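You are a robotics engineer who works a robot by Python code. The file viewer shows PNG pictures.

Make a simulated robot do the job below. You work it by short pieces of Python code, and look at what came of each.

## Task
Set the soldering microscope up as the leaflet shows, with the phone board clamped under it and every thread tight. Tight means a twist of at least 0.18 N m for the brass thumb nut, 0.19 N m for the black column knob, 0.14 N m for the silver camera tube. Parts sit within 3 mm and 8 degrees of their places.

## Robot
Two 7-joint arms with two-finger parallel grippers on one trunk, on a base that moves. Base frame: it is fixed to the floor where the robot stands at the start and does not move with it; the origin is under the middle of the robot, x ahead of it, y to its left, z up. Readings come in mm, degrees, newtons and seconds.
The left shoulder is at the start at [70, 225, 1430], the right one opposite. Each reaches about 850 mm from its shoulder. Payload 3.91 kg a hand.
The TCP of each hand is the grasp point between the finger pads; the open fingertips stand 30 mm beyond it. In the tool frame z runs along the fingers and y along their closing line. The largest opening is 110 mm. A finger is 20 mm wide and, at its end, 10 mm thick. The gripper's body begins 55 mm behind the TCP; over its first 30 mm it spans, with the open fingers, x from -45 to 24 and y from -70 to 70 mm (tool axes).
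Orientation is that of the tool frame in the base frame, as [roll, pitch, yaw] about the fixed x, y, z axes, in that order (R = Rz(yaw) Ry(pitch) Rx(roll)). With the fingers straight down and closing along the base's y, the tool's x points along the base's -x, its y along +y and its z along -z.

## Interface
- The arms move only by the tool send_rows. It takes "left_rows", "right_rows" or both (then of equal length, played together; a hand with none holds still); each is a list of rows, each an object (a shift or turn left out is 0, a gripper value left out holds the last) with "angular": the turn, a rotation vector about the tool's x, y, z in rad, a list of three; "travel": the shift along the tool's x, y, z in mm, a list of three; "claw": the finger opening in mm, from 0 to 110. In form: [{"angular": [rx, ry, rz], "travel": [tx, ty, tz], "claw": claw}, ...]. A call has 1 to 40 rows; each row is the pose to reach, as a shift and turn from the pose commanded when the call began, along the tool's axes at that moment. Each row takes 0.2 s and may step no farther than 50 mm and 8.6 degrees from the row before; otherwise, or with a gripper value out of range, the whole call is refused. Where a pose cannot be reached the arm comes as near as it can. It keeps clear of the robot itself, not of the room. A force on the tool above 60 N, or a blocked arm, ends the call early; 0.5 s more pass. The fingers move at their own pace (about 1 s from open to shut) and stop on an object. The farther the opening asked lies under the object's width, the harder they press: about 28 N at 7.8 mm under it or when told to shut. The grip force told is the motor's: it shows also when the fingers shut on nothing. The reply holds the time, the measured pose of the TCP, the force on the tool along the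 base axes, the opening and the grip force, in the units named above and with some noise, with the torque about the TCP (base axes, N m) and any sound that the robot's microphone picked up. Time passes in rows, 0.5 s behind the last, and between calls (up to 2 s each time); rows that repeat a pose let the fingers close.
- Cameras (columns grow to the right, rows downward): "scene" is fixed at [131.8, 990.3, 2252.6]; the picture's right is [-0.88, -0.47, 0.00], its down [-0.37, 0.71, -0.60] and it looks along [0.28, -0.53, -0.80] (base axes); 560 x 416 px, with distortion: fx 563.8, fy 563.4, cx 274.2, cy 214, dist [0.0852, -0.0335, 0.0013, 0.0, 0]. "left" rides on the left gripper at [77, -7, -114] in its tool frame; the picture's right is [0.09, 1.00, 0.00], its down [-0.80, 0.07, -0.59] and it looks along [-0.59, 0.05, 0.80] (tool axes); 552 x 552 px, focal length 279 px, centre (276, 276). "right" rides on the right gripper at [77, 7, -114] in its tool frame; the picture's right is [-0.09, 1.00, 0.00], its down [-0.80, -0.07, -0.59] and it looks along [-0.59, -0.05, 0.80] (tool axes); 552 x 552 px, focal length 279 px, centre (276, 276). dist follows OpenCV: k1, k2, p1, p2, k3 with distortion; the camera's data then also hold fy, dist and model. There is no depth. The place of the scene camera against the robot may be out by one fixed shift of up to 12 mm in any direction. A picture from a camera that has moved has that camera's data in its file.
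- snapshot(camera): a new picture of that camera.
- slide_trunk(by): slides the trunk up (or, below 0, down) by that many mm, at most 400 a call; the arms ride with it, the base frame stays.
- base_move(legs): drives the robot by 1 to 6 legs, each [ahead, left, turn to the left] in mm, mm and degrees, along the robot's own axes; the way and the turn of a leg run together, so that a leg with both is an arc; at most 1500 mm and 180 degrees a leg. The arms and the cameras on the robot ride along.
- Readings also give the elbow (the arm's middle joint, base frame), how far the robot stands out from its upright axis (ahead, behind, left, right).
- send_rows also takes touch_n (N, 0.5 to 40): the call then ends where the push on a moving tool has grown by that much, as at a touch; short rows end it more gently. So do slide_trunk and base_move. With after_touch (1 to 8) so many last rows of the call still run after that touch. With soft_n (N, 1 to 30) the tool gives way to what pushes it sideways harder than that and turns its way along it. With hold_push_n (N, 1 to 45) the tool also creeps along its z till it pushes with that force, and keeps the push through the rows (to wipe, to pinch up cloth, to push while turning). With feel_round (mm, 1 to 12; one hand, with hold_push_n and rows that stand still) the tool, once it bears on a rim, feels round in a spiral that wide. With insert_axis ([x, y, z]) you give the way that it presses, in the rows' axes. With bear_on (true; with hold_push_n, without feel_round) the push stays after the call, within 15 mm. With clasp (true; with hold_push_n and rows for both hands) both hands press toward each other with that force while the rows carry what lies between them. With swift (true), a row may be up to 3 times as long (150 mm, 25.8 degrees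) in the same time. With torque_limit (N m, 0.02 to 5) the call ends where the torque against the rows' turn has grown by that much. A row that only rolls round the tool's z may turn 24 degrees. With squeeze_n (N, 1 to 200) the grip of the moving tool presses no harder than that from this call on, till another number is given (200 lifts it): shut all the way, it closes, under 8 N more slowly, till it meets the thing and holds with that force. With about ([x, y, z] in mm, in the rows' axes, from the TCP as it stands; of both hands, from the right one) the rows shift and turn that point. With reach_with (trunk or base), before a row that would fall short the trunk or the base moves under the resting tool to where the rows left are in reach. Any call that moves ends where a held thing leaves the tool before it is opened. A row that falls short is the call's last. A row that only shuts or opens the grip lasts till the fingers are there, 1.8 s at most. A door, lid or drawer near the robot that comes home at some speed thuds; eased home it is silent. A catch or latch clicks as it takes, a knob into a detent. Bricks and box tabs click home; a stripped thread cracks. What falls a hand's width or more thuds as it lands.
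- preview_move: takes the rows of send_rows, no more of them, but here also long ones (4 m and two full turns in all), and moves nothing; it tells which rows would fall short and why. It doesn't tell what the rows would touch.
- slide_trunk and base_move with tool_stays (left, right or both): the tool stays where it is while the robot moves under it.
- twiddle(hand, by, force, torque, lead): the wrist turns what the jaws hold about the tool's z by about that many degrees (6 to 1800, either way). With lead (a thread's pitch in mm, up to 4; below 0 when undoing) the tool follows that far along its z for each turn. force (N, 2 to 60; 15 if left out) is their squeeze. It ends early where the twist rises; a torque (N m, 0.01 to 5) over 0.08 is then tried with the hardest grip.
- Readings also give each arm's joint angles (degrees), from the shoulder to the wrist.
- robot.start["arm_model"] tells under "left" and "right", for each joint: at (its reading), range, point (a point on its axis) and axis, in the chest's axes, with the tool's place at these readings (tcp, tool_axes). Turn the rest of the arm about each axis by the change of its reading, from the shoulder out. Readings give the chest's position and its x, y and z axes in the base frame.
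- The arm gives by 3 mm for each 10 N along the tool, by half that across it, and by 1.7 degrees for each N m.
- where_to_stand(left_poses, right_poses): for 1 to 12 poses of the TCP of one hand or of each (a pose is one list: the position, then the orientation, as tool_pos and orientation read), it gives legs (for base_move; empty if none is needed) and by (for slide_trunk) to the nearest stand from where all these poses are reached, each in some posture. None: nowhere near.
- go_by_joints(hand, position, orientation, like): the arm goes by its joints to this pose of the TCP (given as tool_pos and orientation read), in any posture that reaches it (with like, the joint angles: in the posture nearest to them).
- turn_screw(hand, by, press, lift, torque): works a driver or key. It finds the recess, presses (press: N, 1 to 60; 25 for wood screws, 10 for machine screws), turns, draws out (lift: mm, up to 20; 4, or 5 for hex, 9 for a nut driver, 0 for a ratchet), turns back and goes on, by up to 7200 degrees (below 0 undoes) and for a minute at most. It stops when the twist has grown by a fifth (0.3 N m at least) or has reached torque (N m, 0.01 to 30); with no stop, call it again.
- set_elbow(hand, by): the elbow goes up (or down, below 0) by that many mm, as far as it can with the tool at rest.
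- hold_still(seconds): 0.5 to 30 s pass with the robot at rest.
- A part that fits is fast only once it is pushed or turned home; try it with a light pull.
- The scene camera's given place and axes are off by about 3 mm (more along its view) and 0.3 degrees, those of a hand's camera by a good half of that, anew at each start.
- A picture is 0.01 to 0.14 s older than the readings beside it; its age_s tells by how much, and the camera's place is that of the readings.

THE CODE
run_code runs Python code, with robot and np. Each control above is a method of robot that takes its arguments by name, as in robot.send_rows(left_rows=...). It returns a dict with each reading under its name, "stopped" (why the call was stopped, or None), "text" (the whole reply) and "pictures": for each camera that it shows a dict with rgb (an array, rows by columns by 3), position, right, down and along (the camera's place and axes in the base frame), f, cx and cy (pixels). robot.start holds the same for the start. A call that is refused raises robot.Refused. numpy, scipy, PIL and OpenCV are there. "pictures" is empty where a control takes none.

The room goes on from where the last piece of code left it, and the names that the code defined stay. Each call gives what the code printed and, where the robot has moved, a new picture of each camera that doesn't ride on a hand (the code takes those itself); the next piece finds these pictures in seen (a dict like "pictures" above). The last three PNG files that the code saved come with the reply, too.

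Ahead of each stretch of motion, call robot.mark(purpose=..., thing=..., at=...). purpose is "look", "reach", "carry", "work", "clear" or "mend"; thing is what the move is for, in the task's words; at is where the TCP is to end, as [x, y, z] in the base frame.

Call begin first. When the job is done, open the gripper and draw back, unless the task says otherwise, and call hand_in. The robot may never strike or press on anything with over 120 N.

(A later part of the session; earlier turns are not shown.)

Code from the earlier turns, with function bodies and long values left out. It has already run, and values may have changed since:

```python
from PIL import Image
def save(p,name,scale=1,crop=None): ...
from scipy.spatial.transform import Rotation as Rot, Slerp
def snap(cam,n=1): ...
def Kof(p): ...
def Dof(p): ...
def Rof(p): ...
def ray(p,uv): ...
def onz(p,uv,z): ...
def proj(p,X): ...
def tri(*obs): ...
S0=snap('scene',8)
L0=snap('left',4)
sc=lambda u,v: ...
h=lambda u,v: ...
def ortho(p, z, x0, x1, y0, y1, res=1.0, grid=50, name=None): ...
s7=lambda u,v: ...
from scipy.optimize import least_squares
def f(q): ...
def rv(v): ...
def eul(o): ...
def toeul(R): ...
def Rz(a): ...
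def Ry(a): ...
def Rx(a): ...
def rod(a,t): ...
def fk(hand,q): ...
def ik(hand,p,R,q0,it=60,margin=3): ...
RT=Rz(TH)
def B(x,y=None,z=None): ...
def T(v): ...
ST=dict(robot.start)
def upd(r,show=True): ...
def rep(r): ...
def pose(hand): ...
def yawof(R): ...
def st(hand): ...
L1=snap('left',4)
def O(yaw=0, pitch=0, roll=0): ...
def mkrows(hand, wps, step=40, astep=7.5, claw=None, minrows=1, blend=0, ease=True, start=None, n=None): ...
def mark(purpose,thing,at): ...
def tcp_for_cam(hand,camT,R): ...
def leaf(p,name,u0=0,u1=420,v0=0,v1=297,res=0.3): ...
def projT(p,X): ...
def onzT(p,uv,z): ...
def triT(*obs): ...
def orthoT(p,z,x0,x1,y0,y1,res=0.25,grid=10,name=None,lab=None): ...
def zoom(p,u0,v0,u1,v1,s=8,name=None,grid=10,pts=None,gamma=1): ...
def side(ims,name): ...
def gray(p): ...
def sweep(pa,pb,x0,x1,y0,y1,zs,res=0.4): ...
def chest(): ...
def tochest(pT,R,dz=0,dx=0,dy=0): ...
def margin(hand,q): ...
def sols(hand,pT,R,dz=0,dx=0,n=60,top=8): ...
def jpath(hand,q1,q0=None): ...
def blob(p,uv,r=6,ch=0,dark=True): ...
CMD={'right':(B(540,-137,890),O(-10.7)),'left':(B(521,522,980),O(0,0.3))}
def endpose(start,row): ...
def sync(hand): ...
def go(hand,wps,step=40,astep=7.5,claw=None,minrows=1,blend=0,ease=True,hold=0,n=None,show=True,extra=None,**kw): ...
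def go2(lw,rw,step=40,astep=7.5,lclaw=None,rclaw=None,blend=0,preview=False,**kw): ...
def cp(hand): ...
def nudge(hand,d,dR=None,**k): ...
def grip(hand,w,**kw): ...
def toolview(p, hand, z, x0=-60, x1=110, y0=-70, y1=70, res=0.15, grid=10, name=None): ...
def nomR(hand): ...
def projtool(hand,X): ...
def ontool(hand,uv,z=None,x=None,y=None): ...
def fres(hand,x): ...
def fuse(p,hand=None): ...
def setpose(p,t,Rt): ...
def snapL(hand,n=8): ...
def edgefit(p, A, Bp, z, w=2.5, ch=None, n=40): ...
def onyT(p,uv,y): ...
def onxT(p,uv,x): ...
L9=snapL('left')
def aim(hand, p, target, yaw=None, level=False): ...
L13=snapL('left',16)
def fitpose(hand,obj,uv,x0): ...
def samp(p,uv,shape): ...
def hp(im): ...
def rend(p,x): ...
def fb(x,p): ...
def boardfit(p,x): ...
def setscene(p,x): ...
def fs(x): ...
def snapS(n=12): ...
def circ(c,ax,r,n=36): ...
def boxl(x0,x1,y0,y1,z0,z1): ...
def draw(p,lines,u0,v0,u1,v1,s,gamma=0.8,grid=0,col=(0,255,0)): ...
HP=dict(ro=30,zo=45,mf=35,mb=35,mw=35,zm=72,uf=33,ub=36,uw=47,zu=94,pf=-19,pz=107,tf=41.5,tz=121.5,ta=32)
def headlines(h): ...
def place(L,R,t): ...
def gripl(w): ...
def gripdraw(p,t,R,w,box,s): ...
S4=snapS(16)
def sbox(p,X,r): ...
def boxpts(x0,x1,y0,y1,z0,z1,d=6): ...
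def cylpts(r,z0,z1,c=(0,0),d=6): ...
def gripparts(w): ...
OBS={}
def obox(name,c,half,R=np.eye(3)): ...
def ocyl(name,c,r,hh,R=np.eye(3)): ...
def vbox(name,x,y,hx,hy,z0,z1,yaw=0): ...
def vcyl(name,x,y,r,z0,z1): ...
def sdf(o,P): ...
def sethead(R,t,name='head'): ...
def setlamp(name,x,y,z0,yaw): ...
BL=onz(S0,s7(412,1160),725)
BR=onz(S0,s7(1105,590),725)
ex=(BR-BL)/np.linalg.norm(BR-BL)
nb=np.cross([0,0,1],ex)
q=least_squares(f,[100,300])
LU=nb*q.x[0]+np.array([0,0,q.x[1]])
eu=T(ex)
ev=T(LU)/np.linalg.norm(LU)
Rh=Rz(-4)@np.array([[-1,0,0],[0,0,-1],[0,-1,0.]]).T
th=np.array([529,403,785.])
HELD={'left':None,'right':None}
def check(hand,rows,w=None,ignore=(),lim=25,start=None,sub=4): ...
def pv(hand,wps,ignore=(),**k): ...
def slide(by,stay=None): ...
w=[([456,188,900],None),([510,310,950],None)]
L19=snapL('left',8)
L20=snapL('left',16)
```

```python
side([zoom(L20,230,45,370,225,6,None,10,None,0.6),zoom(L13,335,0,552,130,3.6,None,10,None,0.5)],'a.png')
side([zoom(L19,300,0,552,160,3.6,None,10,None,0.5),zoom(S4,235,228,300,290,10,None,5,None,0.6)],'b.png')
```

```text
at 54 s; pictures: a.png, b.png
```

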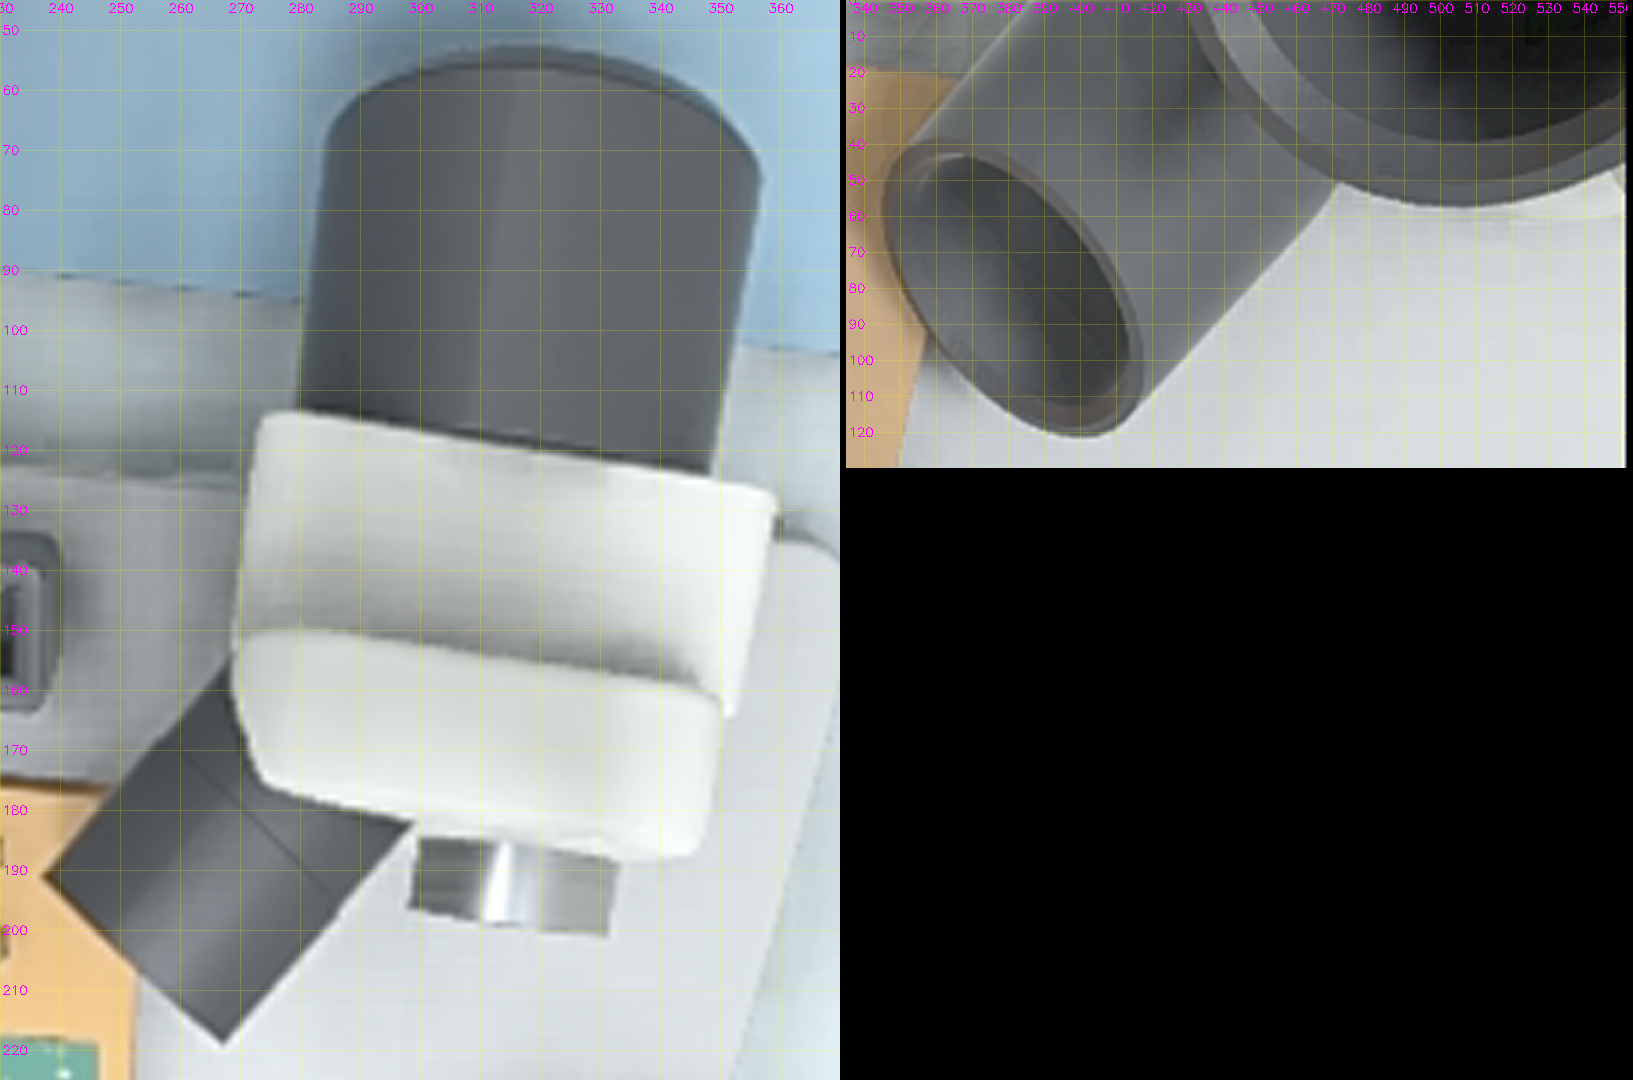

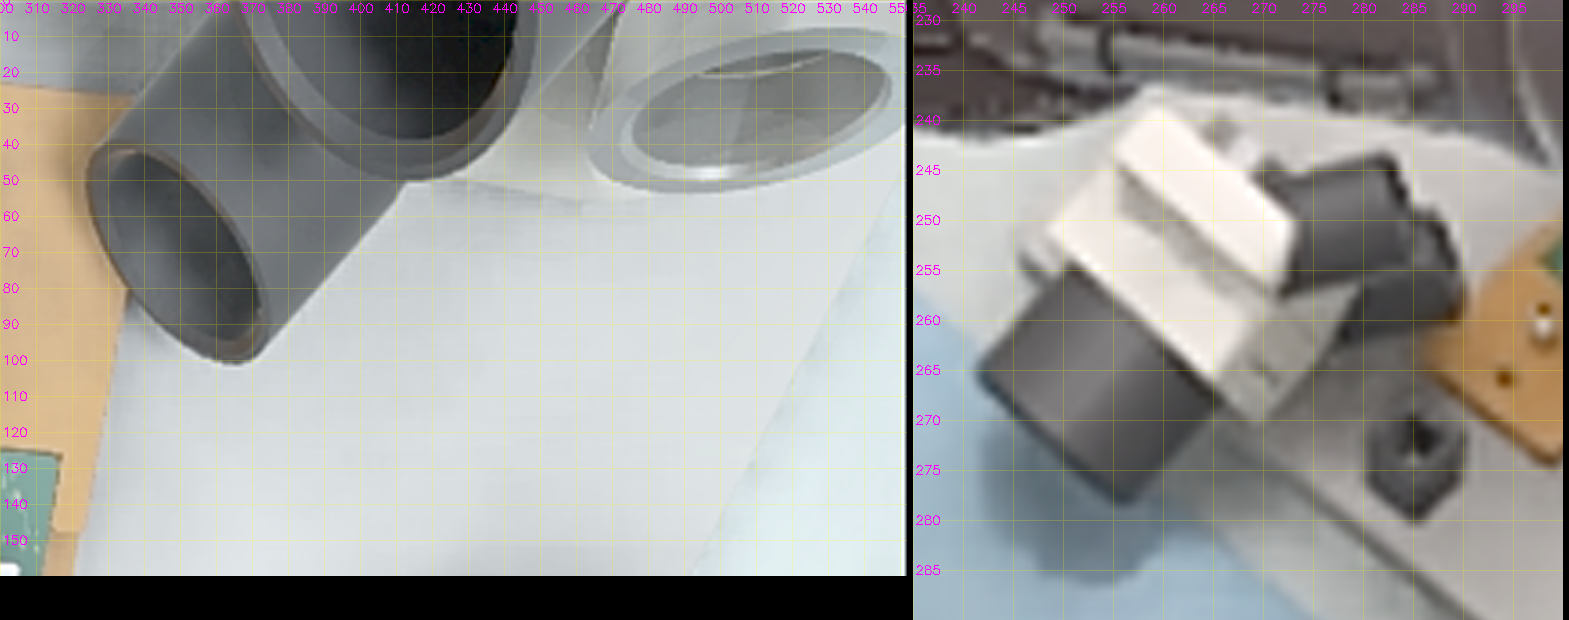

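```python
def dcurve(p,L,uvs):
    q=projT(p,L);a=q[:-1];b=q[1:];out=[]
    for uv in np.array(uvs,float):
        ab=b-a;t=np.clip(((uv-a)*ab).sum(1)/((ab**2).sum(1)+1e-9),0,1);d=uv-(a+t[:,None]*ab);n_=np.linalg.norm(d,axis=1);i=n_.argmin()
        out.append(n_[i]*np.sign(ab[i,0]*d[i,1]-ab[i,1]*d[i,0]))
    return np.array(out)
def dsil(p,c,ax,r,uvs):
    # cylinder silhouette: distance of ray to axis minus r (mm)
    out=[]
    for uv in uvs:
        o,d=ray(p,uv);o=T(o);d=T(d);n_=np.cross(d,ax);out.append(abs((c-o)@n_)/np.linalg.norm(n_)-r)
    return np.array(out)
keys=['ro','pf','pz','pr','pi','tf','tz','ta','tr','ti','ts']
h0=dict(ro=31,pf=-15,pz=107,pr=17,pi=12.5,tf=42,tz=121,ta=35,tr=18,ti=15,ts=30)
def hres(x,ret=False):
    h=dict(zip(keys,x[9:]));Rs=Rz(x[2]);ts=np.array([x[0],x[1],725]);Rf=rv(np.radians(x[6:9]))@Rh;tf=x[3:6]
    if ret: return h,Rs,ts,Rf,tf
    a=np.array([np.sin(np.radians(h['ta'])),0,np.cos(np.radians(h['ta']))]);Z=np.array([0,0,1.])
    tube=lambda sg,r:circ([h['tf'],sg*h['ts'],h['tz']],a,r,90);port=lambda r:circ([h['pf'],0,h['pz']],Z,r,90)
    F=lambda L:L@Rf.T+tf;S=lambda L:L@Rs.T+ts
    up=1 if (Rf@[0,1,0])[2]>0 else -1
    r=[dcurve(L13,F(tube(-up,h['tr'])),[(345,58),(361,38.5),(385,47),(408,75),(418,103),(400,121.5),(372,111),(352,84)])*.5,
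       dcurve(L13,F(tube(-up,h['ti'])),[(349,57),(365,42),(390,56),(413,96),(400,113.5),(370,103)])*.5,
       dcurve(L13,F(tube(up,h['ti'])),[(444,0),(460,19),(485,35),(507,40),(535,34),(551,26)])*.3,
       dcurve(L19,F(tube(-up,h['tr'])),[(324,52),(334,39.5),(355,49),(375,88),(366,101),(343,89)])*.6,
       dcurve(L19,F(tube(up,h['ti'])),[(377,0),(395,26),(417,39),(437,27),(444,0)])*.5,
       dcurve(L19,F(port(h['pr'])),[(463.5,40),(495,53.5),(535,44),(540,8),(500,14),(475,26)])*.5,
       dcurve(L19,F(port(h['pi'])),[(475,37),(495,46.5),(530,38.5),(547,23),(532,13.5),(495,22)])*.5,
       dcurve(L20,F(circ([0,0,0.7],Z,h['ro']-.5,90)),[(285,66),(300,55.5),(320,52.5),(340,57.5),(356,70)]),
       dsil(L20,tf,Rf@Z,h['ro'],[(283,80),(279.5,110),(356,82),(348.5,121)]),
       dsil(S4,tf,Rf@Z,h['ro'],[(242.5,263),(249.5,255.5),(258,276.5),(264.5,269)])*.5,
       dsil(L20,F(np.array([h['tf'],up*h['ts'],h['tz']])),Rf@a,h['tr'],[(237.5,190),(256,168.5),(268,218),(297,183.5)]),
       dcurve(L20,F(tube(up,h['tr'])),[(238,192),(252,205.5),(266,218.3)]),
       dcurve(L20,F(port(h['pr'])),[(298.5,196.5),(315,199.5),(331,201)]),
       dcurve(L9,S(tube(1,h['tr'])),[(195.5,131),(215,107),(237.5,133),(218,159)]),
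       dcurve(L9,S(tube(-1,h['tr'])),[(210.5,204),(245.5,201),(226,222)]),
       dcurve(L9,S(port(h['pr'])),[(139,165),(156,150),(178.5,172),(163,188)]),
       dcurve(L9,S(port(h['pi'])),[(144,167),(155,156),(173.5,171),(162,184.5)]),
       dcurve(L1,S(tube(-1,h['tr'])),[(128,73),(146,49),(172,79),(155,100.5)]),
       dcurve(L1,S(port(h['pr'])),[(54,32),(68,10.5),(97.5,43),(83,63)]),
       dcurve(L0,S(tube(1,h['tr'])),[(199,267),(215,253),(224.5,262),(208,276)]),
       dcurve(L0,S(circ([0,0,0.7],Z,h['ro'],90)),[(182,218.5),(192,215.5),(205,219.5),(214,231)])]
    global RR;RR=r
    return np.concatenate(r)
x0=np.r_[526,432,97.4,538,395,775,0,0,0,[h0[k] for k in keys]]
s_=least_squares(hres,x0,loss='soft_l1',f_scale=0.7);h,Rs,ts,Rf,tf=hres(s_.x,True)
print({k:round(v,1) for k,v in h.items()});print(ts,s_.x[2],tf,s_.x[6:9]);print(Rf);print([round(float(np.abs(r).max()),1) for r in RR])
def onplane(p,uv,R,t,k,val):
    o,d=ray(p,uv);o=R.T@(T(o)-t);d=R.T@T(d);return o+d*(val-o[k])/d[k]
up=1 if (Rf@[0,1,0])[2]>0 else -1
for nm,uv,W_ in(('mid',(273,113),34),('mid',(360,127.5),34),('mid',(352,164),34),('up',(268.5,149),46),('up',(350.5,159.5),46),('up',(345.5,188),46),('up',(274,177),46)):
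    print(nm,onplane(L20,uv,Rf,tf,1,up*W_))
for nm,a_,b_ in(('mid back',(360,127.5),(248,250.5)),('mid front',(273,113),(265,266.5)),('up back',(350.5,159.5),(254.5,243))):
    print(nm,Rf.T@(triT((L20,a_),(S4,b_))[0]-tf))
```

```text
{'ro': np.float64(32.8), 'pf': np.float64(-13.6), 'pz': np.float64(109.9), 'pr': np.float64(16.9), 'pi': np.float64(12.7), 'tf': np.float64(48.1), 'tz': np.float64(123.8), 'ta': np.float64(34.4), 'tr': np.float64(17.9), 'ti': np.float64(15.8), 'ts': np.float64(29.8)}
[526.3  429.22 725.  ] 98.02239178640312 [543.55 388.95 751.32] [-21.62   1.91   0.44]
[[-1.   -0.03 -0.06]
 [ 0.06 -0.37 -0.93]
 [ 0.01 -0.93  0.37]]
[1.7, 1.0, 1.5, 1.7, 4.1, 1.1, 1.2, 1.4, 0.3, 1.1, 0.5, 0.3, 0.4, 1.7, 1.2, 1.1, 0.5, 0.1, 2.6, 1.2, 0.3]
mid [ 39.02 -34.    48.64]
mid [-35.31 -34.    48.61]
mid [-34.35 -34.    77.87]
up [ 39.55 -46.    78.14]
up [-28.7  -46.    76.52]
up [-28.96 -46.    99.21]
up [ 32.41 -46.    98.68]
mid back [-36.28 -29.3   47.65]
mid front [ 38.95 -23.47  45.99]
up back [-27.61 -48.35  77.27]
at 54 s; pictures: none, as the robot has not moved
```

```python
HP.update(ro=32.5,zo=48,mf=38.5,mb=36,mw=34,zm=77,uf=38.5,ub=28.5,uw=46.5,zu=99,pf=-13.6,pz=110,tf=48,tz=124,ta=34.5)
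sethead(Rf,tf)
def headpts():
    h=HP;P=[cylpts(h['ro'],0,h['zo']),boxpts(-h['mb'],h['mf'],-h['mw'],h['mw'],h['zo'],h['zm']),boxpts(-h['ub'],h['uf'],-h['uw'],h['uw'],h['zm'],h['zu']),cylpts(17,h['zu'],h['pz'],(h['pf'],0))]
    for sg in(1,-1): P.append(cylpts(18,-40,0)@Ry(h['ta']).T+[h['tf'],sg*30,h['tz']])
    return np.vstack(P)
gp=tf+Rf@[1.2,-21,57];Rg=O(90-3.4);print(gp)
wA=[([522,322,940],O(-150)),([535,338,915],O(-215)),([gp[0],gp[1],880],Rg)]
def rollrows(hand,wps,**k): return mkrows(hand,wps,start=CMD[hand],**k)
pv('left',wA,claw=94,astep=8.2)
# chain the later stretches for checking
def chain(hand,segs,w=None,held=None,ignore=(),start=None):
    s0=start or CMD[hand];old=HELD[hand];HELD[hand]=held
    rows=mkrows(hand,segs,start=s0,blend=30);check(hand,rows,w=w,ignore=ignore,start=s0);HELD[hand]=old;return endpose(s0,rows[-1])
e1=chain('left',[(gp,Rg)],w=94,start=(B(gp[0],gp[1],880),Rg))
RgT=RT.T@Rg;Rrel=RgT.T@Rf;trel=RgT.T@(tf-gp);hp_=headpts()@Rrel.T+trel
Rset=Rz(180);tset=np.array([538,470,725.]);RsT=Rset@Rrel.T;sp=tset-RsT@trel;Rsp=RT@RsT;print(sp,RsT[:,2])
wB=[(gp+[0,0,70],None),(sp+[0,0,70],Rsp),(sp+[0,0,4],None)]
e2=chain('left',wB,w=74,held=hp_,ignore=('head',),start=e1)
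q=np.array(ST['left_joint angles'])
for nm,p_,R_ in[('w',)+w_ for w_ in wA]+[('pick',gp,Rg),('lift',gp+[0,0,70],Rg),('mid',(gp+sp)/2+[0,0,70],Slerp([0,1],Rot.from_matrix([Rg,Rsp]))(0.5).as_matrix()),('over',sp+[0,0,70],Rsp),('set',sp,Rsp)]:
    q,ok=ik('left',*tochest(p_,R_),q);print(nm,ok,q.round())
```

```text
[539.8  343.9  791.91]
24 rows: left hand would fall short: row 23, 24 (row 23: joint 5, 7 at its end (1 is at the shoulder); short by 1.0 mm and 40.0 degrees; another posture of the arm reaches the last pose; with reach_with the robot looks for a place from which the rows are in reach)
clear: left []
clear: left [(9.4, 'fingers', 'head', 'row 4/4'), (15.4, 'fingers', 'lampsock', 'row 4/4'), (16.0, 'body', 'head', 'row 4/4'), (24.4, 'fingers', 'plate', 'row 4/4')]
[536.8 491.  782. ] [ 0.01 -0.93 -0.37]
clear: left [(2.0, 'held', 'table', 'row 1/14'), (4.5, 'held', 'plate', 'row 1/14'), (7.6, 'held', 'holder', 'row 1/14'), (20.5, 'held', 'studs', 'row 1/14'), (22.5, 'held', 'lampsock', 'row 1/14'), (22.9, 'body', 'cup2', 'row 14/14')]
w True [  77.   36. -111.  106.  -65.  -18.    8.]
w True [  82.   33. -122.  102.  -55.  -14.  -58.]
w True [  86.   26. -135.   97.  -44.   -9. -114.]
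pick True [  73.   19. -137.   81.  -36.   -8. -119.]
lift True [  83.   25. -135.   94.  -42.  -10. -115.]
mid True [  78.   51. -140.   88.   -9.   21. -141.]
over True [  43.   50. -114.   49.   19.   72. -133.]
set False [  32.   27. -101.    9.    0.   89. -151.]
at 54 s; pictures: scene
```

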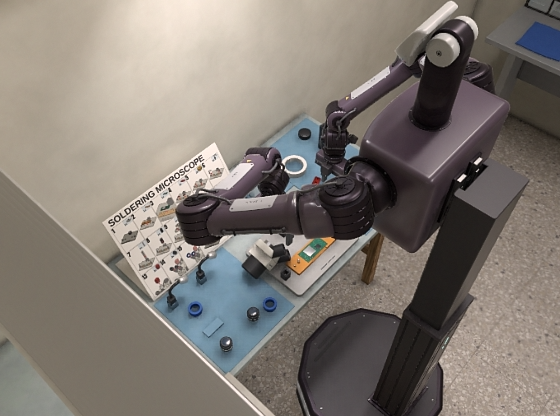

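```python
_mk=mkrows
def mkrows(*a,**k):
    rows=_mk(*a,**k);prev=np.zeros(3)
    for r_ in rows:
        v=np.array(r_['angular']);n_=np.linalg.norm(v)
        if n_>1e-6:
            c=[v,v*(1-2*np.pi/n_),v*(1+2*np.pi/n_)];v=min(c,key=lambda u:np.linalg.norm(u-prev))
        r_['angular']=[float(t) for t in v];prev=v
    return rows
d=pv('left',wA,claw=94,astep=8.2)
```

```text
24 rows: every row is in reach
clear: left []
at 54 s; pictures: scene
```

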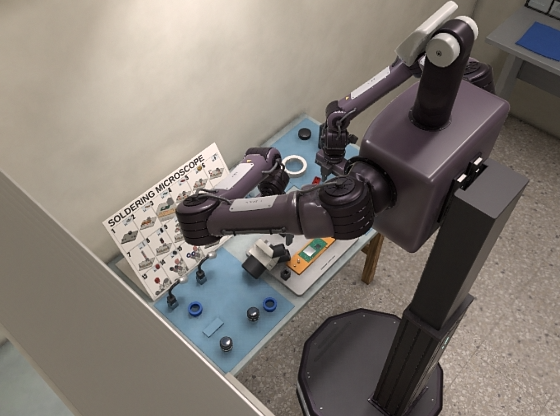

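```python
mark('mend','microscope head',gp)
go('left',wA,claw=94,astep=8.2)
L21=snapL('left',12)
def headlines(h):
    L=[circ([0,0,0],[0,0,1],h['ro']),circ([0,0,h['zo']],[0,0,1],h['ro'])]+boxl(-h['mb'],h['mf'],-h['mw'],h['mw'],h['zo'],h['zm'])+boxl(-h['ub'],h['uf'],-h['uw'],h['uw'],h['zm'],h['zu'])
    L+=[circ([h['pf'],0,h['pz']],[0,0,1],16.9),circ([h['pf'],0,h['pz']],[0,0,1],12.7)]
    a=np.array([np.sin(np.radians(h['ta'])),0,np.cos(np.radians(h['ta']))])
    for sg in(1,-1):
        m=np.array([h['tf'],sg*29.9,h['tz']]);L+=[circ(m,a,17.9),np.array([m,m-a*32])]
    return L
Image.fromarray(draw(L21,place(headlines(HP),Rf,tf),100,0,460,330,3.3)).save('a.png')
```

```text
t 59.5 stopped: None | left joints allow a turn about the tool's z of: [60.0, -320.0]
left T [539.24 344.54 880.4 ] rpy [-0.   0.  86.2] F [0.02 0.32 0.8 ] M [-0.014, -0.024, -0.02] w 94.6 0.2 q [80, 31, -126, 97, -50, -14, -120]
  fused left [539.48 344.19 880.01] [-0.04 -0.01 86.19] cmd [539.8 343.9 880. ] [ 0.   0.  86.6]
at 59 s; pictures: scene, a.png
```

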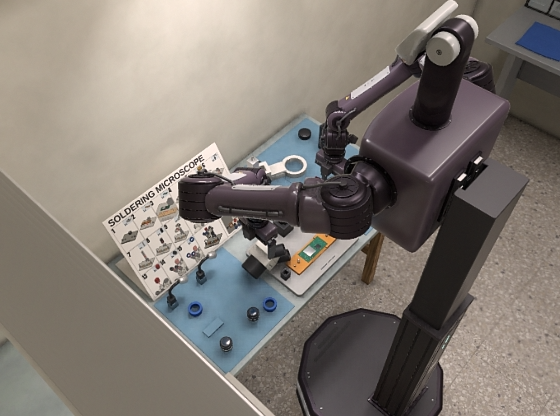

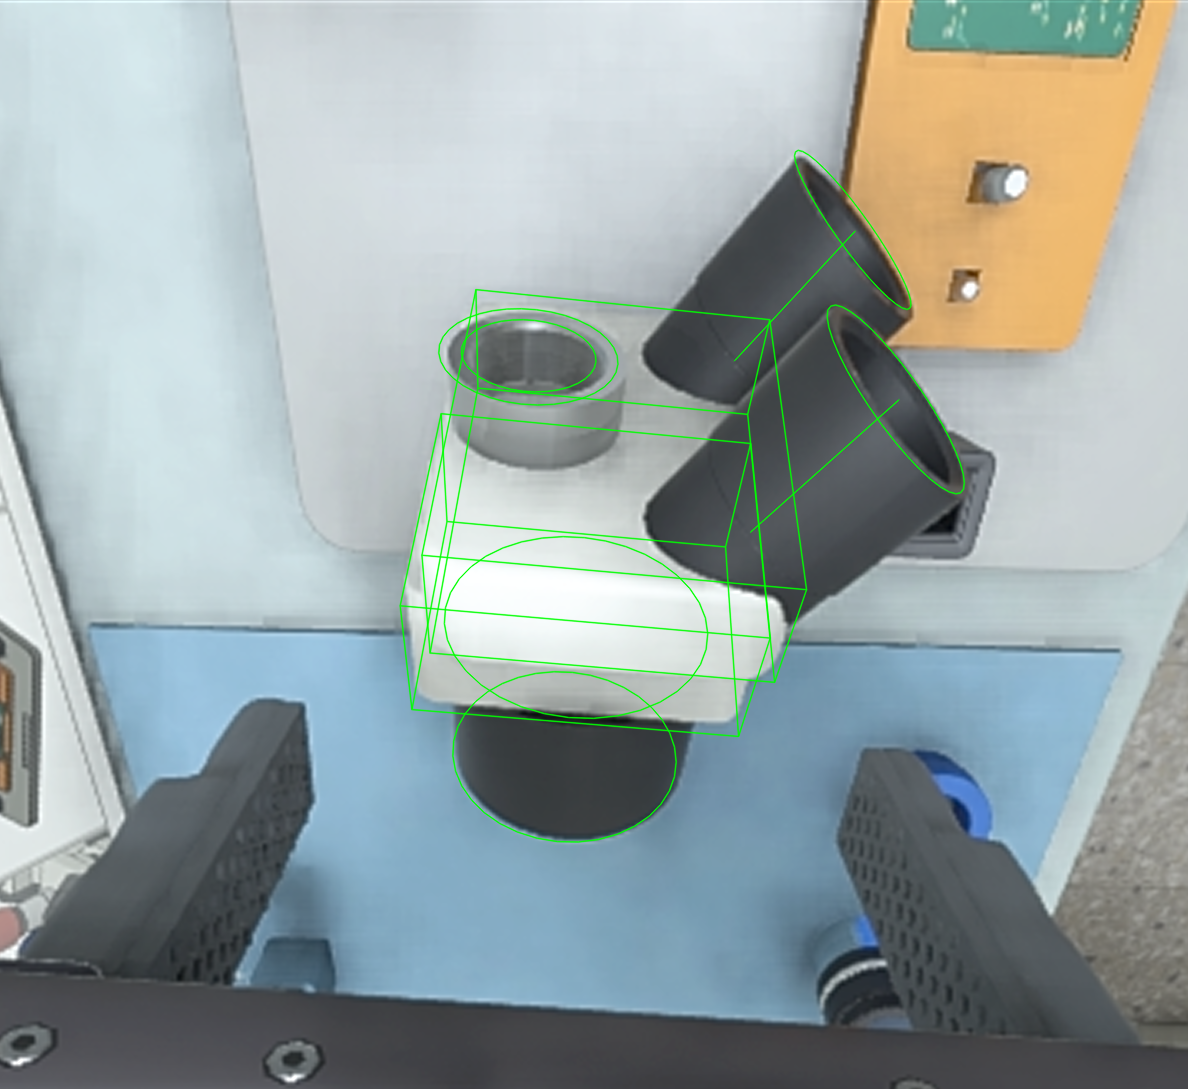

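```python
r=go('left',[(gp+[0,0,35],O(87)),(gp,None)],step=25)
L22=snapL('left')
if not r['stopped']:
    grip('left',0,squeeze_n=45)
    L23=snapL('left')
    side([draw(p,place(headlines(HP),Rf,tf),100,0,460,330,2.2) for p in(L22,L23)],'a.png')
```

```text
t 60.9 stopped: None | left joints allow a turn about the tool's z of: [60.0, -360.0]
left T [539.83 343.87 792.  ] rpy [-0.2  0.3 86.8] F [ 0.85 -0.08  0.7 ] M [-0.003, 0.01, -0.02] w 94.6 0.2 q [67, 26, -126, 81, -42, -14, -127]
  fused left [540.3  343.29 792.12] [-0.23  0.25 86.78] cmd [539.8  343.9  791.91] [ 0.  0. 87.]
t 62.1 stopped: None | left joints allow a turn about the tool's z of: [60.0, -360.0]
left T [539.69 343.63 791.9 ] rpy [-0.1  0.3 86.8] F [-0.47 -0.95  2.5 ] M [-0.052, -0.076, -0.03] w 76.1 27.6 q [67, 25, -126, 81, -42, -14, -127]
  fused left [540.13 343.03 792.03] [-0.14  0.25 86.78] cmd [539.8  343.9  791.91] [ 0.  0. 87.]
at 62 s; pictures: scene, a.png
```

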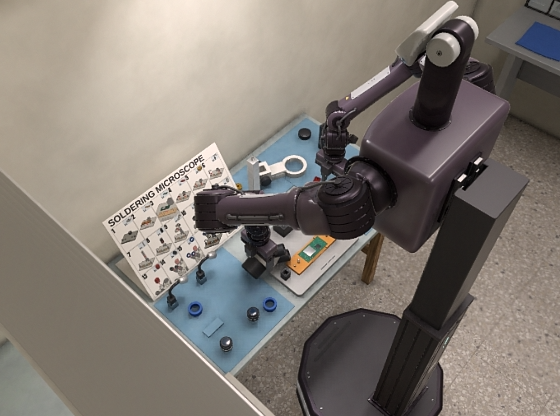

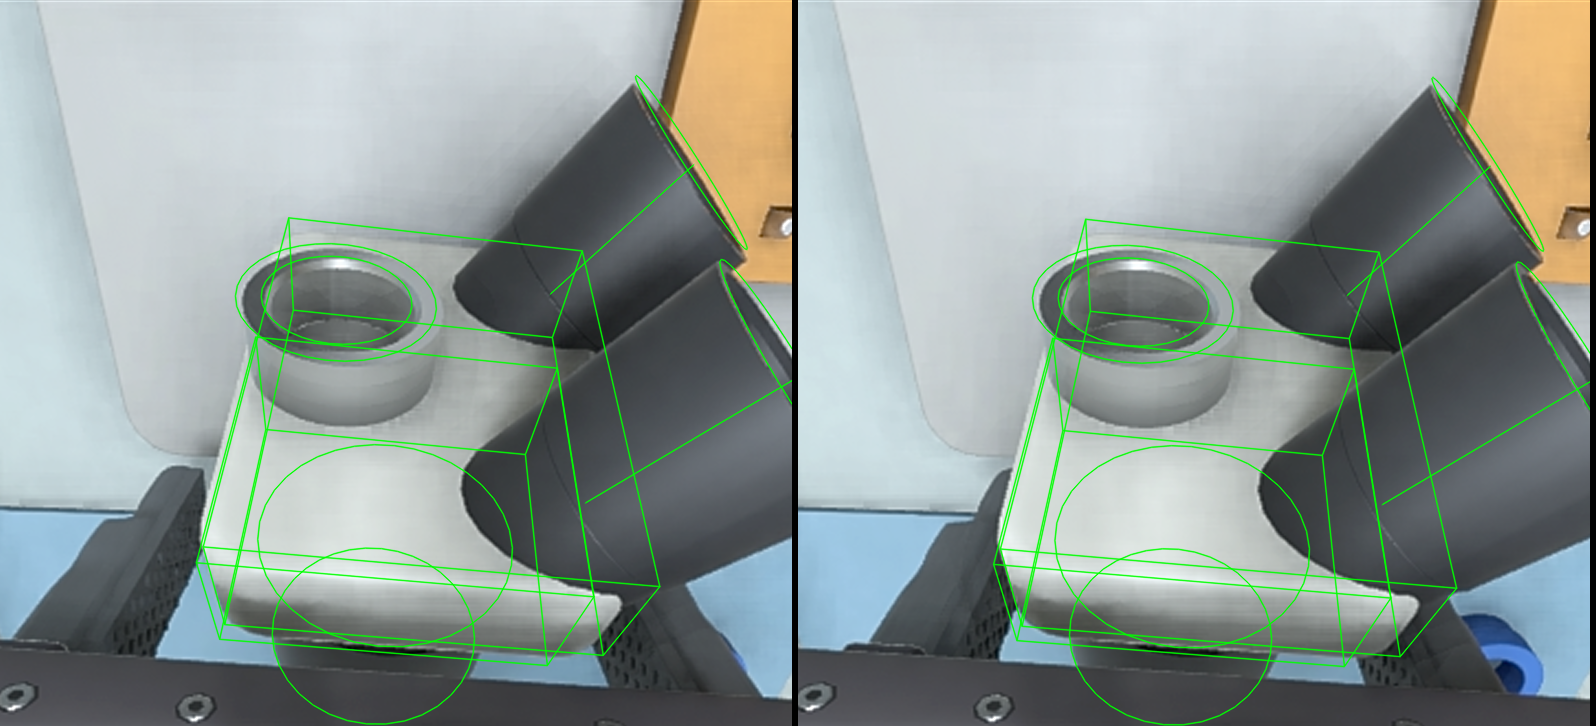

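```python
RgT=RT.T@L23['fR'];gpm=T(L23['ft']);Rrel=RgT.T@Rf;trel=RgT.T@(tf-gpm);hp_=headpts()@Rrel.T+trel
HELD['left']=hp_;OBS.pop('head')
mark('mend','microscope head',[537,491,782])
go('left',[(gp+[0,0,70],None)],step=25)
L24=snapL('left')
def heldpose(p,Rrel,trel): return RT.T@p['fR']@Rrel,T(p['ft']+p['fR']@trel)
side([draw(p,place(headlines(HP),*heldpose(p,Rrel,trel)),100,0,460,330,2.2) for p in(L23,L24)],'a.png')
RsT=Rset@Rrel.T;sp=tset-RsT@trel;Rsp=RT@RsT;print(sp,RsT[:,2])
wB=[((gp+sp)/2+[0,0,85],Slerp([0,1],Rot.from_matrix([CMD['left'][1],Rsp]))(0.5).as_matrix()),(sp+[0,0,75],Rsp)]
pv('left',wB,blend=40,astep=6)
```

```text
t 63.3 stopped: None | left joints allow a turn about the tool's z of: [60.0, -360.0]
left T [538.41 344.94 863.  ] rpy [-0.1  0.  86.9] F [  0.03  -0.1  -10.1 ] M [0.105, -0.045, -0.06] w 76.1 28.1 q [75, 32, -123, 94, -50, -16, -122]
  fused left [539.21 344.36 862.14] [-0.06 -0.07 86.81] cmd [539.8  343.9  861.91] [ 0.  0. 87.]
[537.18 490.79 782.84] [ 0.01 -0.93 -0.37]
13 rows: every row is in reach
clear: left []
at 63 s; pictures: scene, a.png
```

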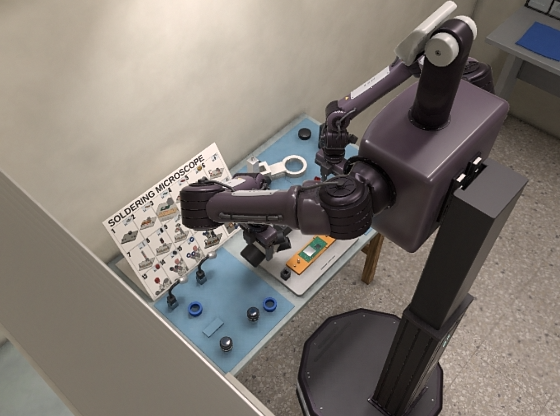

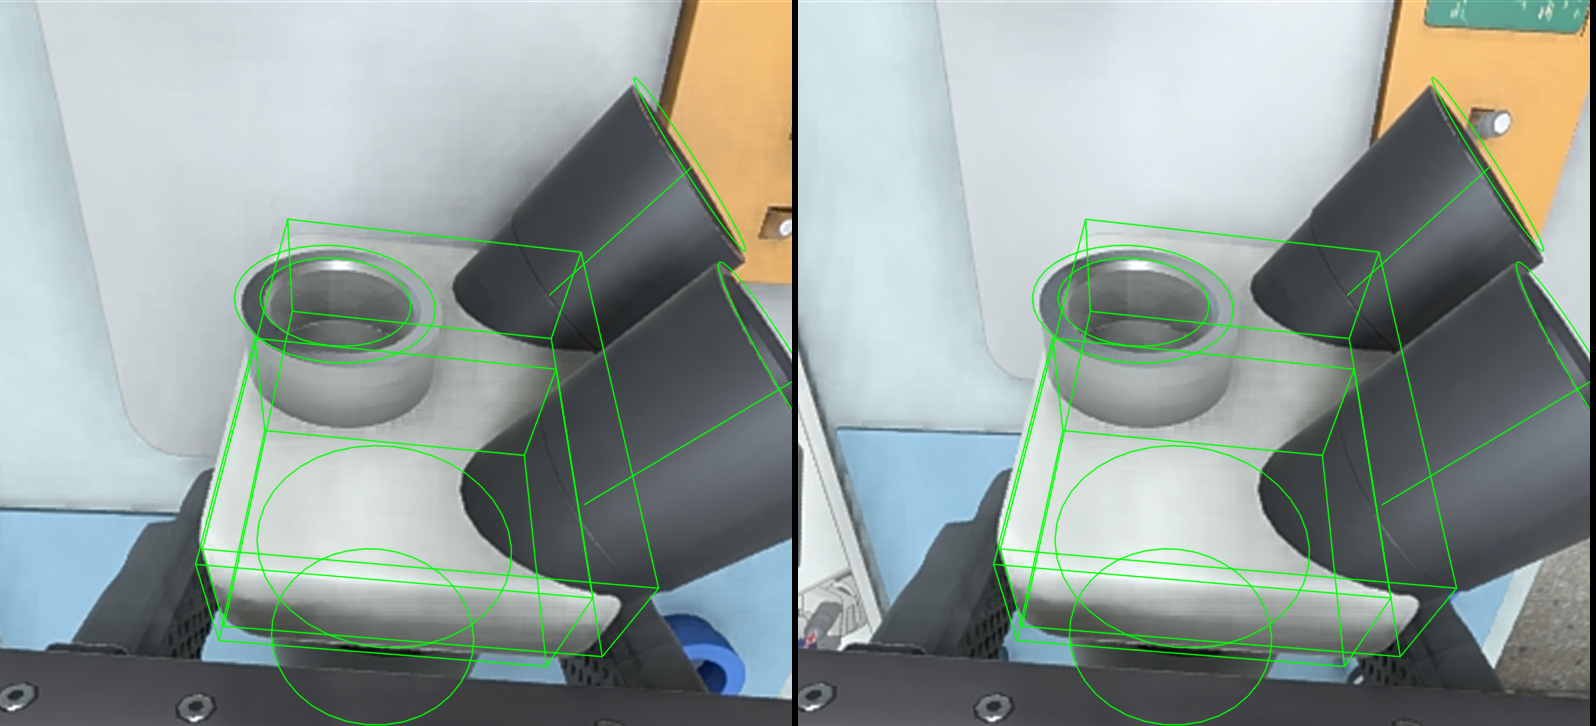

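```python
go('left',wB,blend=40,astep=6)
L25=snapL('left');S5=snapS()
Ls=place(headlines(HP),*heldpose(L25,Rrel,trel))
side([draw(L25,Ls,100,0,460,330,2.4),draw(S5,Ls,160,200,300,330,6)],'a.png')
print(heldpose(L25,Rrel,trel),ST['left_elbow'])
```

```text
t 66.4 stopped: None | left joints allow a turn about the tool's z of: [90.0, -350.0]
left T [538.24 491.42 856.1 ] rpy [-0.6 68.4 89.8] F [-0.8  -0.11 -9.8 ] M [0.17, -0.017, 0.0] w 76.1 28.1 q [44, 53, -108, 54, 1, 71, -148]
  fused left [537.96 491.05 856.57] [-0.73 68.35 89.72] cmd [537.18 490.79 857.84] [ 0.47 68.55 91.16]
(array([[-1.  , -0.01, -0.01],
       [ 0.01, -1.  , -0.  ],
       [-0.01, -0.  ,  1.  ]]), array([539.11, 470.45, 798.67])) [505.4, 533.8, 1239.5]
at 66 s; pictures: scene, a.png
```

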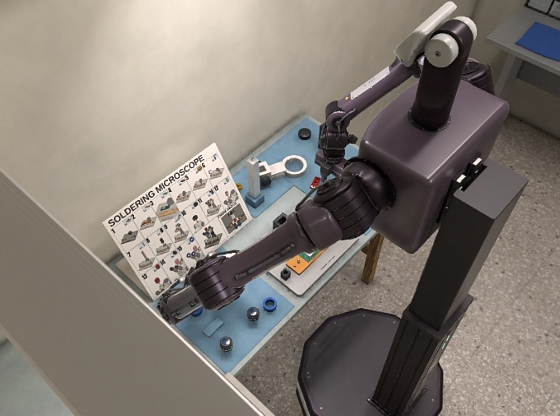

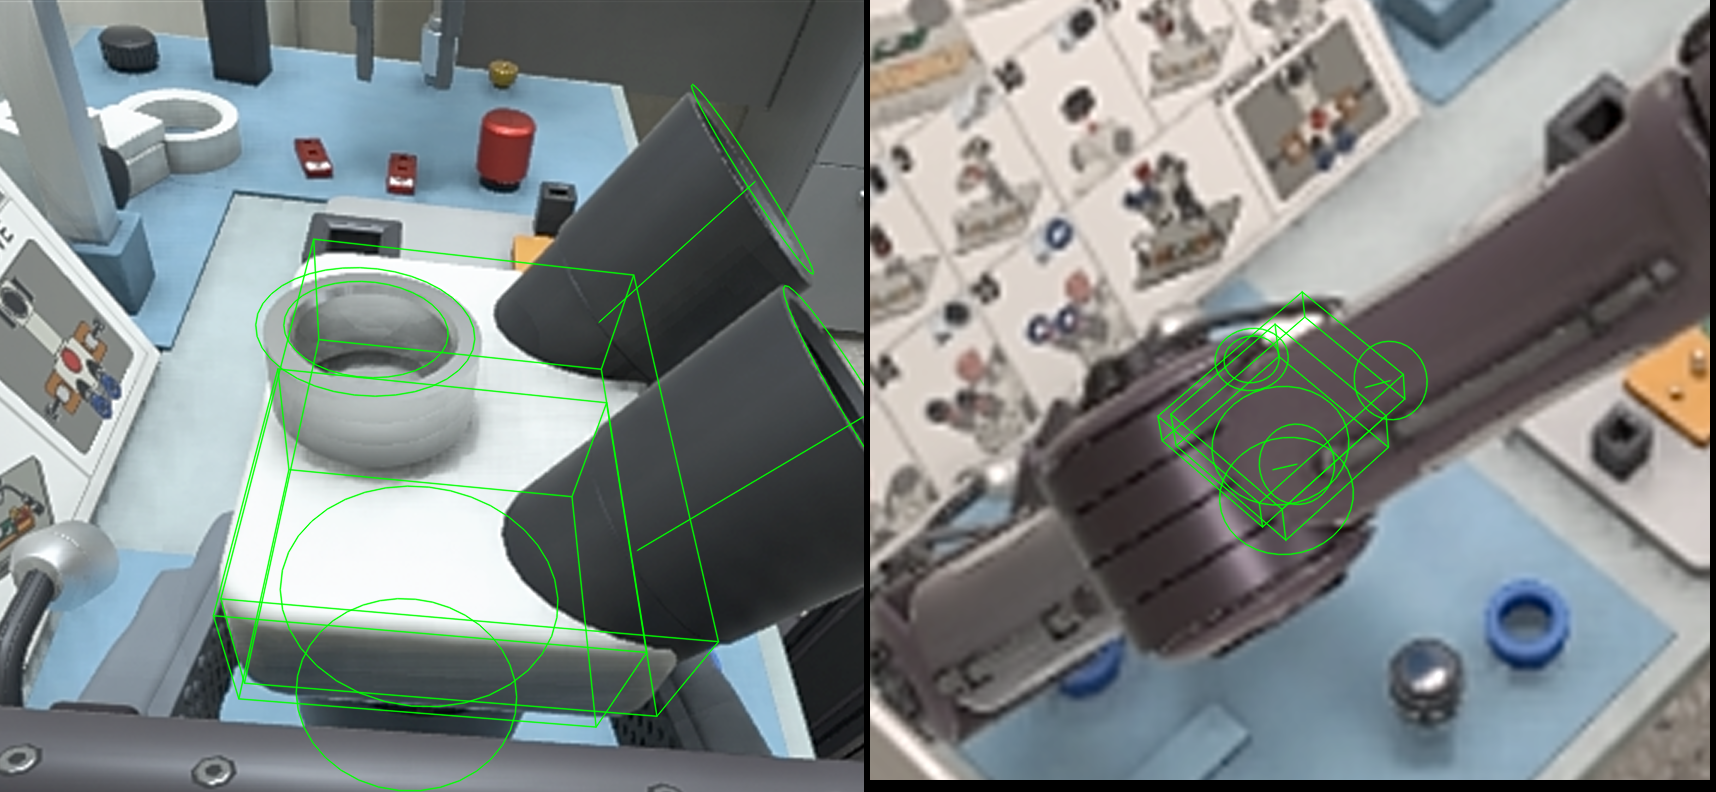

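```python
slide(-68,'right')
r=nudge('left',[0,0,-14],step=1.6,ease=False,touch_n=8)
L26=snapL('left');print(heldpose(L26,Rrel,trel))
Image.fromarray(draw(L26,place(headlines(HP),*heldpose(L26,Rrel,trel)),0,0,552,330,2.4)).save('a.png')
```

```text
t 68.0 stopped: None | 
left T [538.05 492.51 788.8 ] rpy [ 0.  68.8 90.5] F [-0.37 -0.93 -9.6 ] M [0.177, -0.005, 0.0] w 76.1 28.0 q [43, 52, -108, 52, 2, 72, -147]
right T [565.44 -28.88 816.2 ] rpy [ 0.1  0.  90.4] F [ 0.76 -0.52  0.8 ] M [-0.014, -0.024, 0.0] w 44.6 0.1 q [70, 45, -111, 93, -56, -16, 46]
dz -68 [537.18 490.79 789.84] [564. -29. 815.]
t 69.9 stopped: stopped in row 7 (left hand): the force on the tool changed by as much as was asked; the commanded pose now lies on the row's line, as far along as the tool got | left joints allow a turn about the tool's z of: [80.0, -350.0] stopped in row 7 (left hand): the force on the tool changed by as much as was asked; the commanded pose now lies on the row's line, as far along as the tool got
left T [537.65 491.68 782.7 ] rpy [-0.1 68.8 90.3] F [ 0.97  0.26 -8.  ] M [0.137, -0.046, 0.01] w 76.1 28.3 q [42, 51, -107, 50, 2, 73, -147]
  fused left [538.45 491.51 782.05] [-0.01 68.82 90.41] cmd [537.65 491.68 782.7 ] [ 0.47 68.55 91.16]
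(array([[-1.  , -0.01, -0.  ],
       [ 0.01, -1.  ,  0.  ],
       [-0.  ,  0.  ,  1.  ]]), array([539.33, 470.45, 724.32]))
at 70 s; pictures: scene, a.png
```

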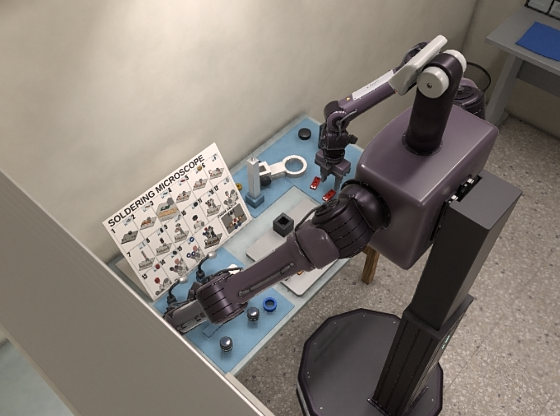

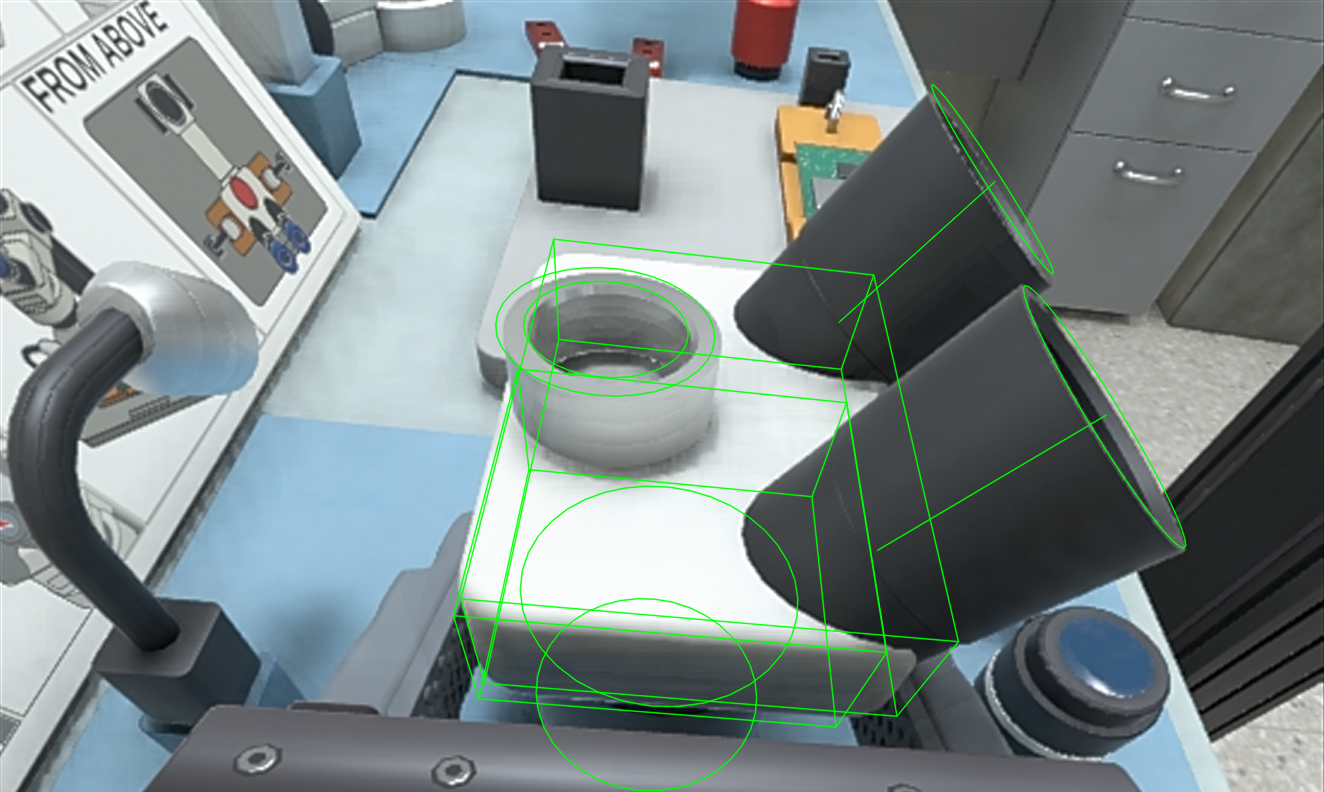

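```python
mark('clear','microscope head',[537,565,812])
grip('left',98)
HELD['left']=None
L27=snapL('left');Rhd,thd=heldpose(L26,Rrel,trel);thd[2]=725;Rhd=Rz(180.5);sethead(Rhd,thd)
Image.fromarray(draw(L27,place(headlines(HP),Rhd,thd),0,0,552,330,2.2)).save('a.png')
zt_=(RT.T@CMD['left'][1])[:,2];c=cp('left')
wC=[(c-zt_*70,None),([545,575,900],RT@Rx(-25)@RT.T@O(90)),([570,590,930],O(-240)),([610,600,930],O(-165)),([640,609,900],O(-90))]
pv('left',wC,blend=30,astep=8.2)
```

```text
t 70.6 stopped: None | left joints allow a turn about the tool's z of: [80.0, -350.0]
left T [537.72 490.25 782.5 ] rpy [ 0.  68.9 90.3] F [ 0.05 -0.19 -0.5 ] M [-0.056, 0.016, 0.01] w 98.0 0.1 q [42, 50, -107, 50, 2, 73, -147]
  fused left [537.74 490.42 782.33] [ 0.05 68.93 90.35] cmd [537.65 491.68 782.7 ] [ 0.47 68.55 91.16]
32 rows: every row is in reach
clear: left [(11.4, 'fingers', 'head', 'row 1/32'), (20.3, 'body', 'cup2', 'row 1/32'), (22.1, 'body', 'head', 'row 1/32'), (23.4, 'fingers', 'eyep1', 'row 1/32')]
at 71 s; pictures: scene, a.png
```

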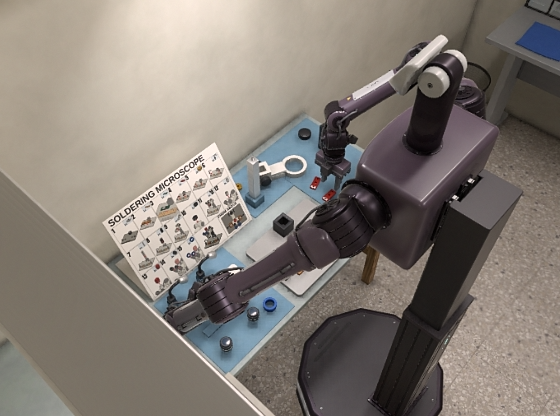

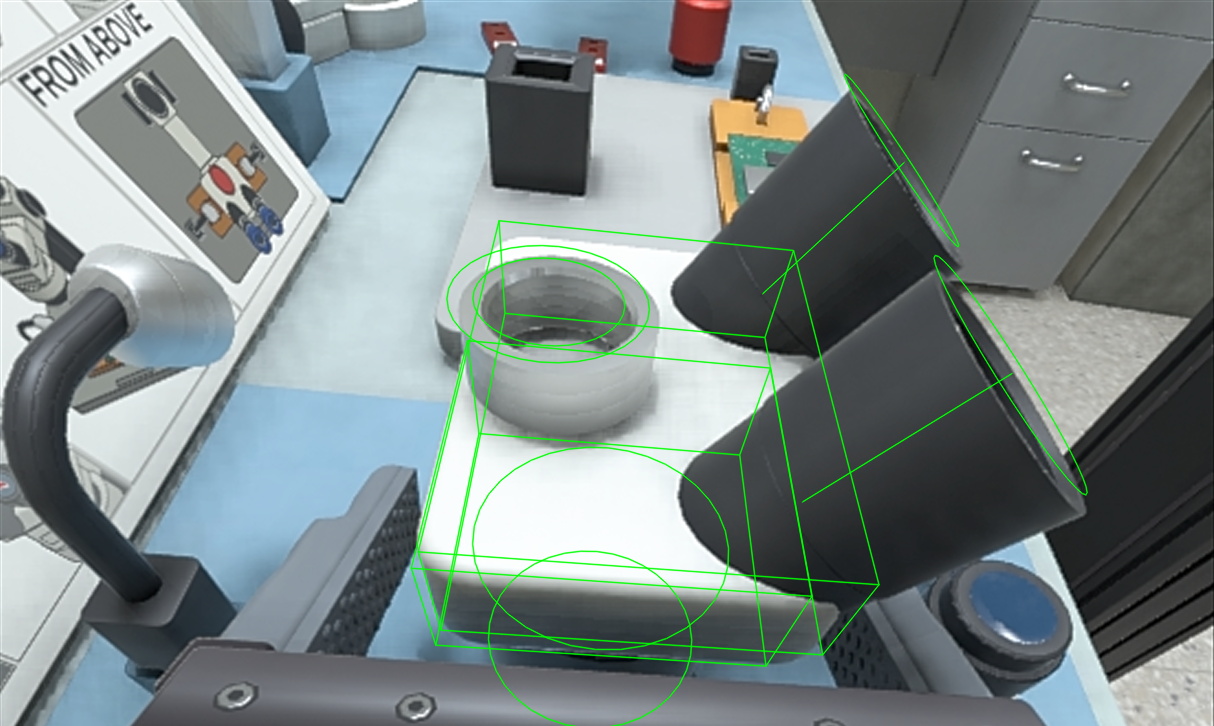

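```python
mark('clear','microscope head',[640,609,900])
go('left',wC,blend=30,astep=8.2)
L28=snapL('left',12);R13=snapL('right',12)
side([orthoT(R13,730,545,660,-75,5,0.13,10,None,10),zoom(L25,200,40,290,90,8,None,10)],'a.png')
save(L28,'l.png',2)
```

```text
t 77.9 stopped: None | left joints allow a turn about the tool's z of: [200.0, -160.0]
left T [640.54 608.25 900.  ] rpy [  0.   -0.1 -90.4] F [ 0.46 -0.19 -0.3 ] M [0.017, -0.026, 0.0] w 98.0 0.0 q [80, 60, -104, 77, -66, 0, 18]
  fused left [640.98 607.7  899.2 ] [  0.04  -0.14 -90.41] cmd [640. 609. 900.] [  0.   0. -90.]
  fused right [564.67 -30.07 814.9 ] [ 0.11 -0.02 90.4 ] cmd [564. -29. 815.] [ 0.   0.  90.5]
at 78 s; pictures: scene, a.png, l.png
```

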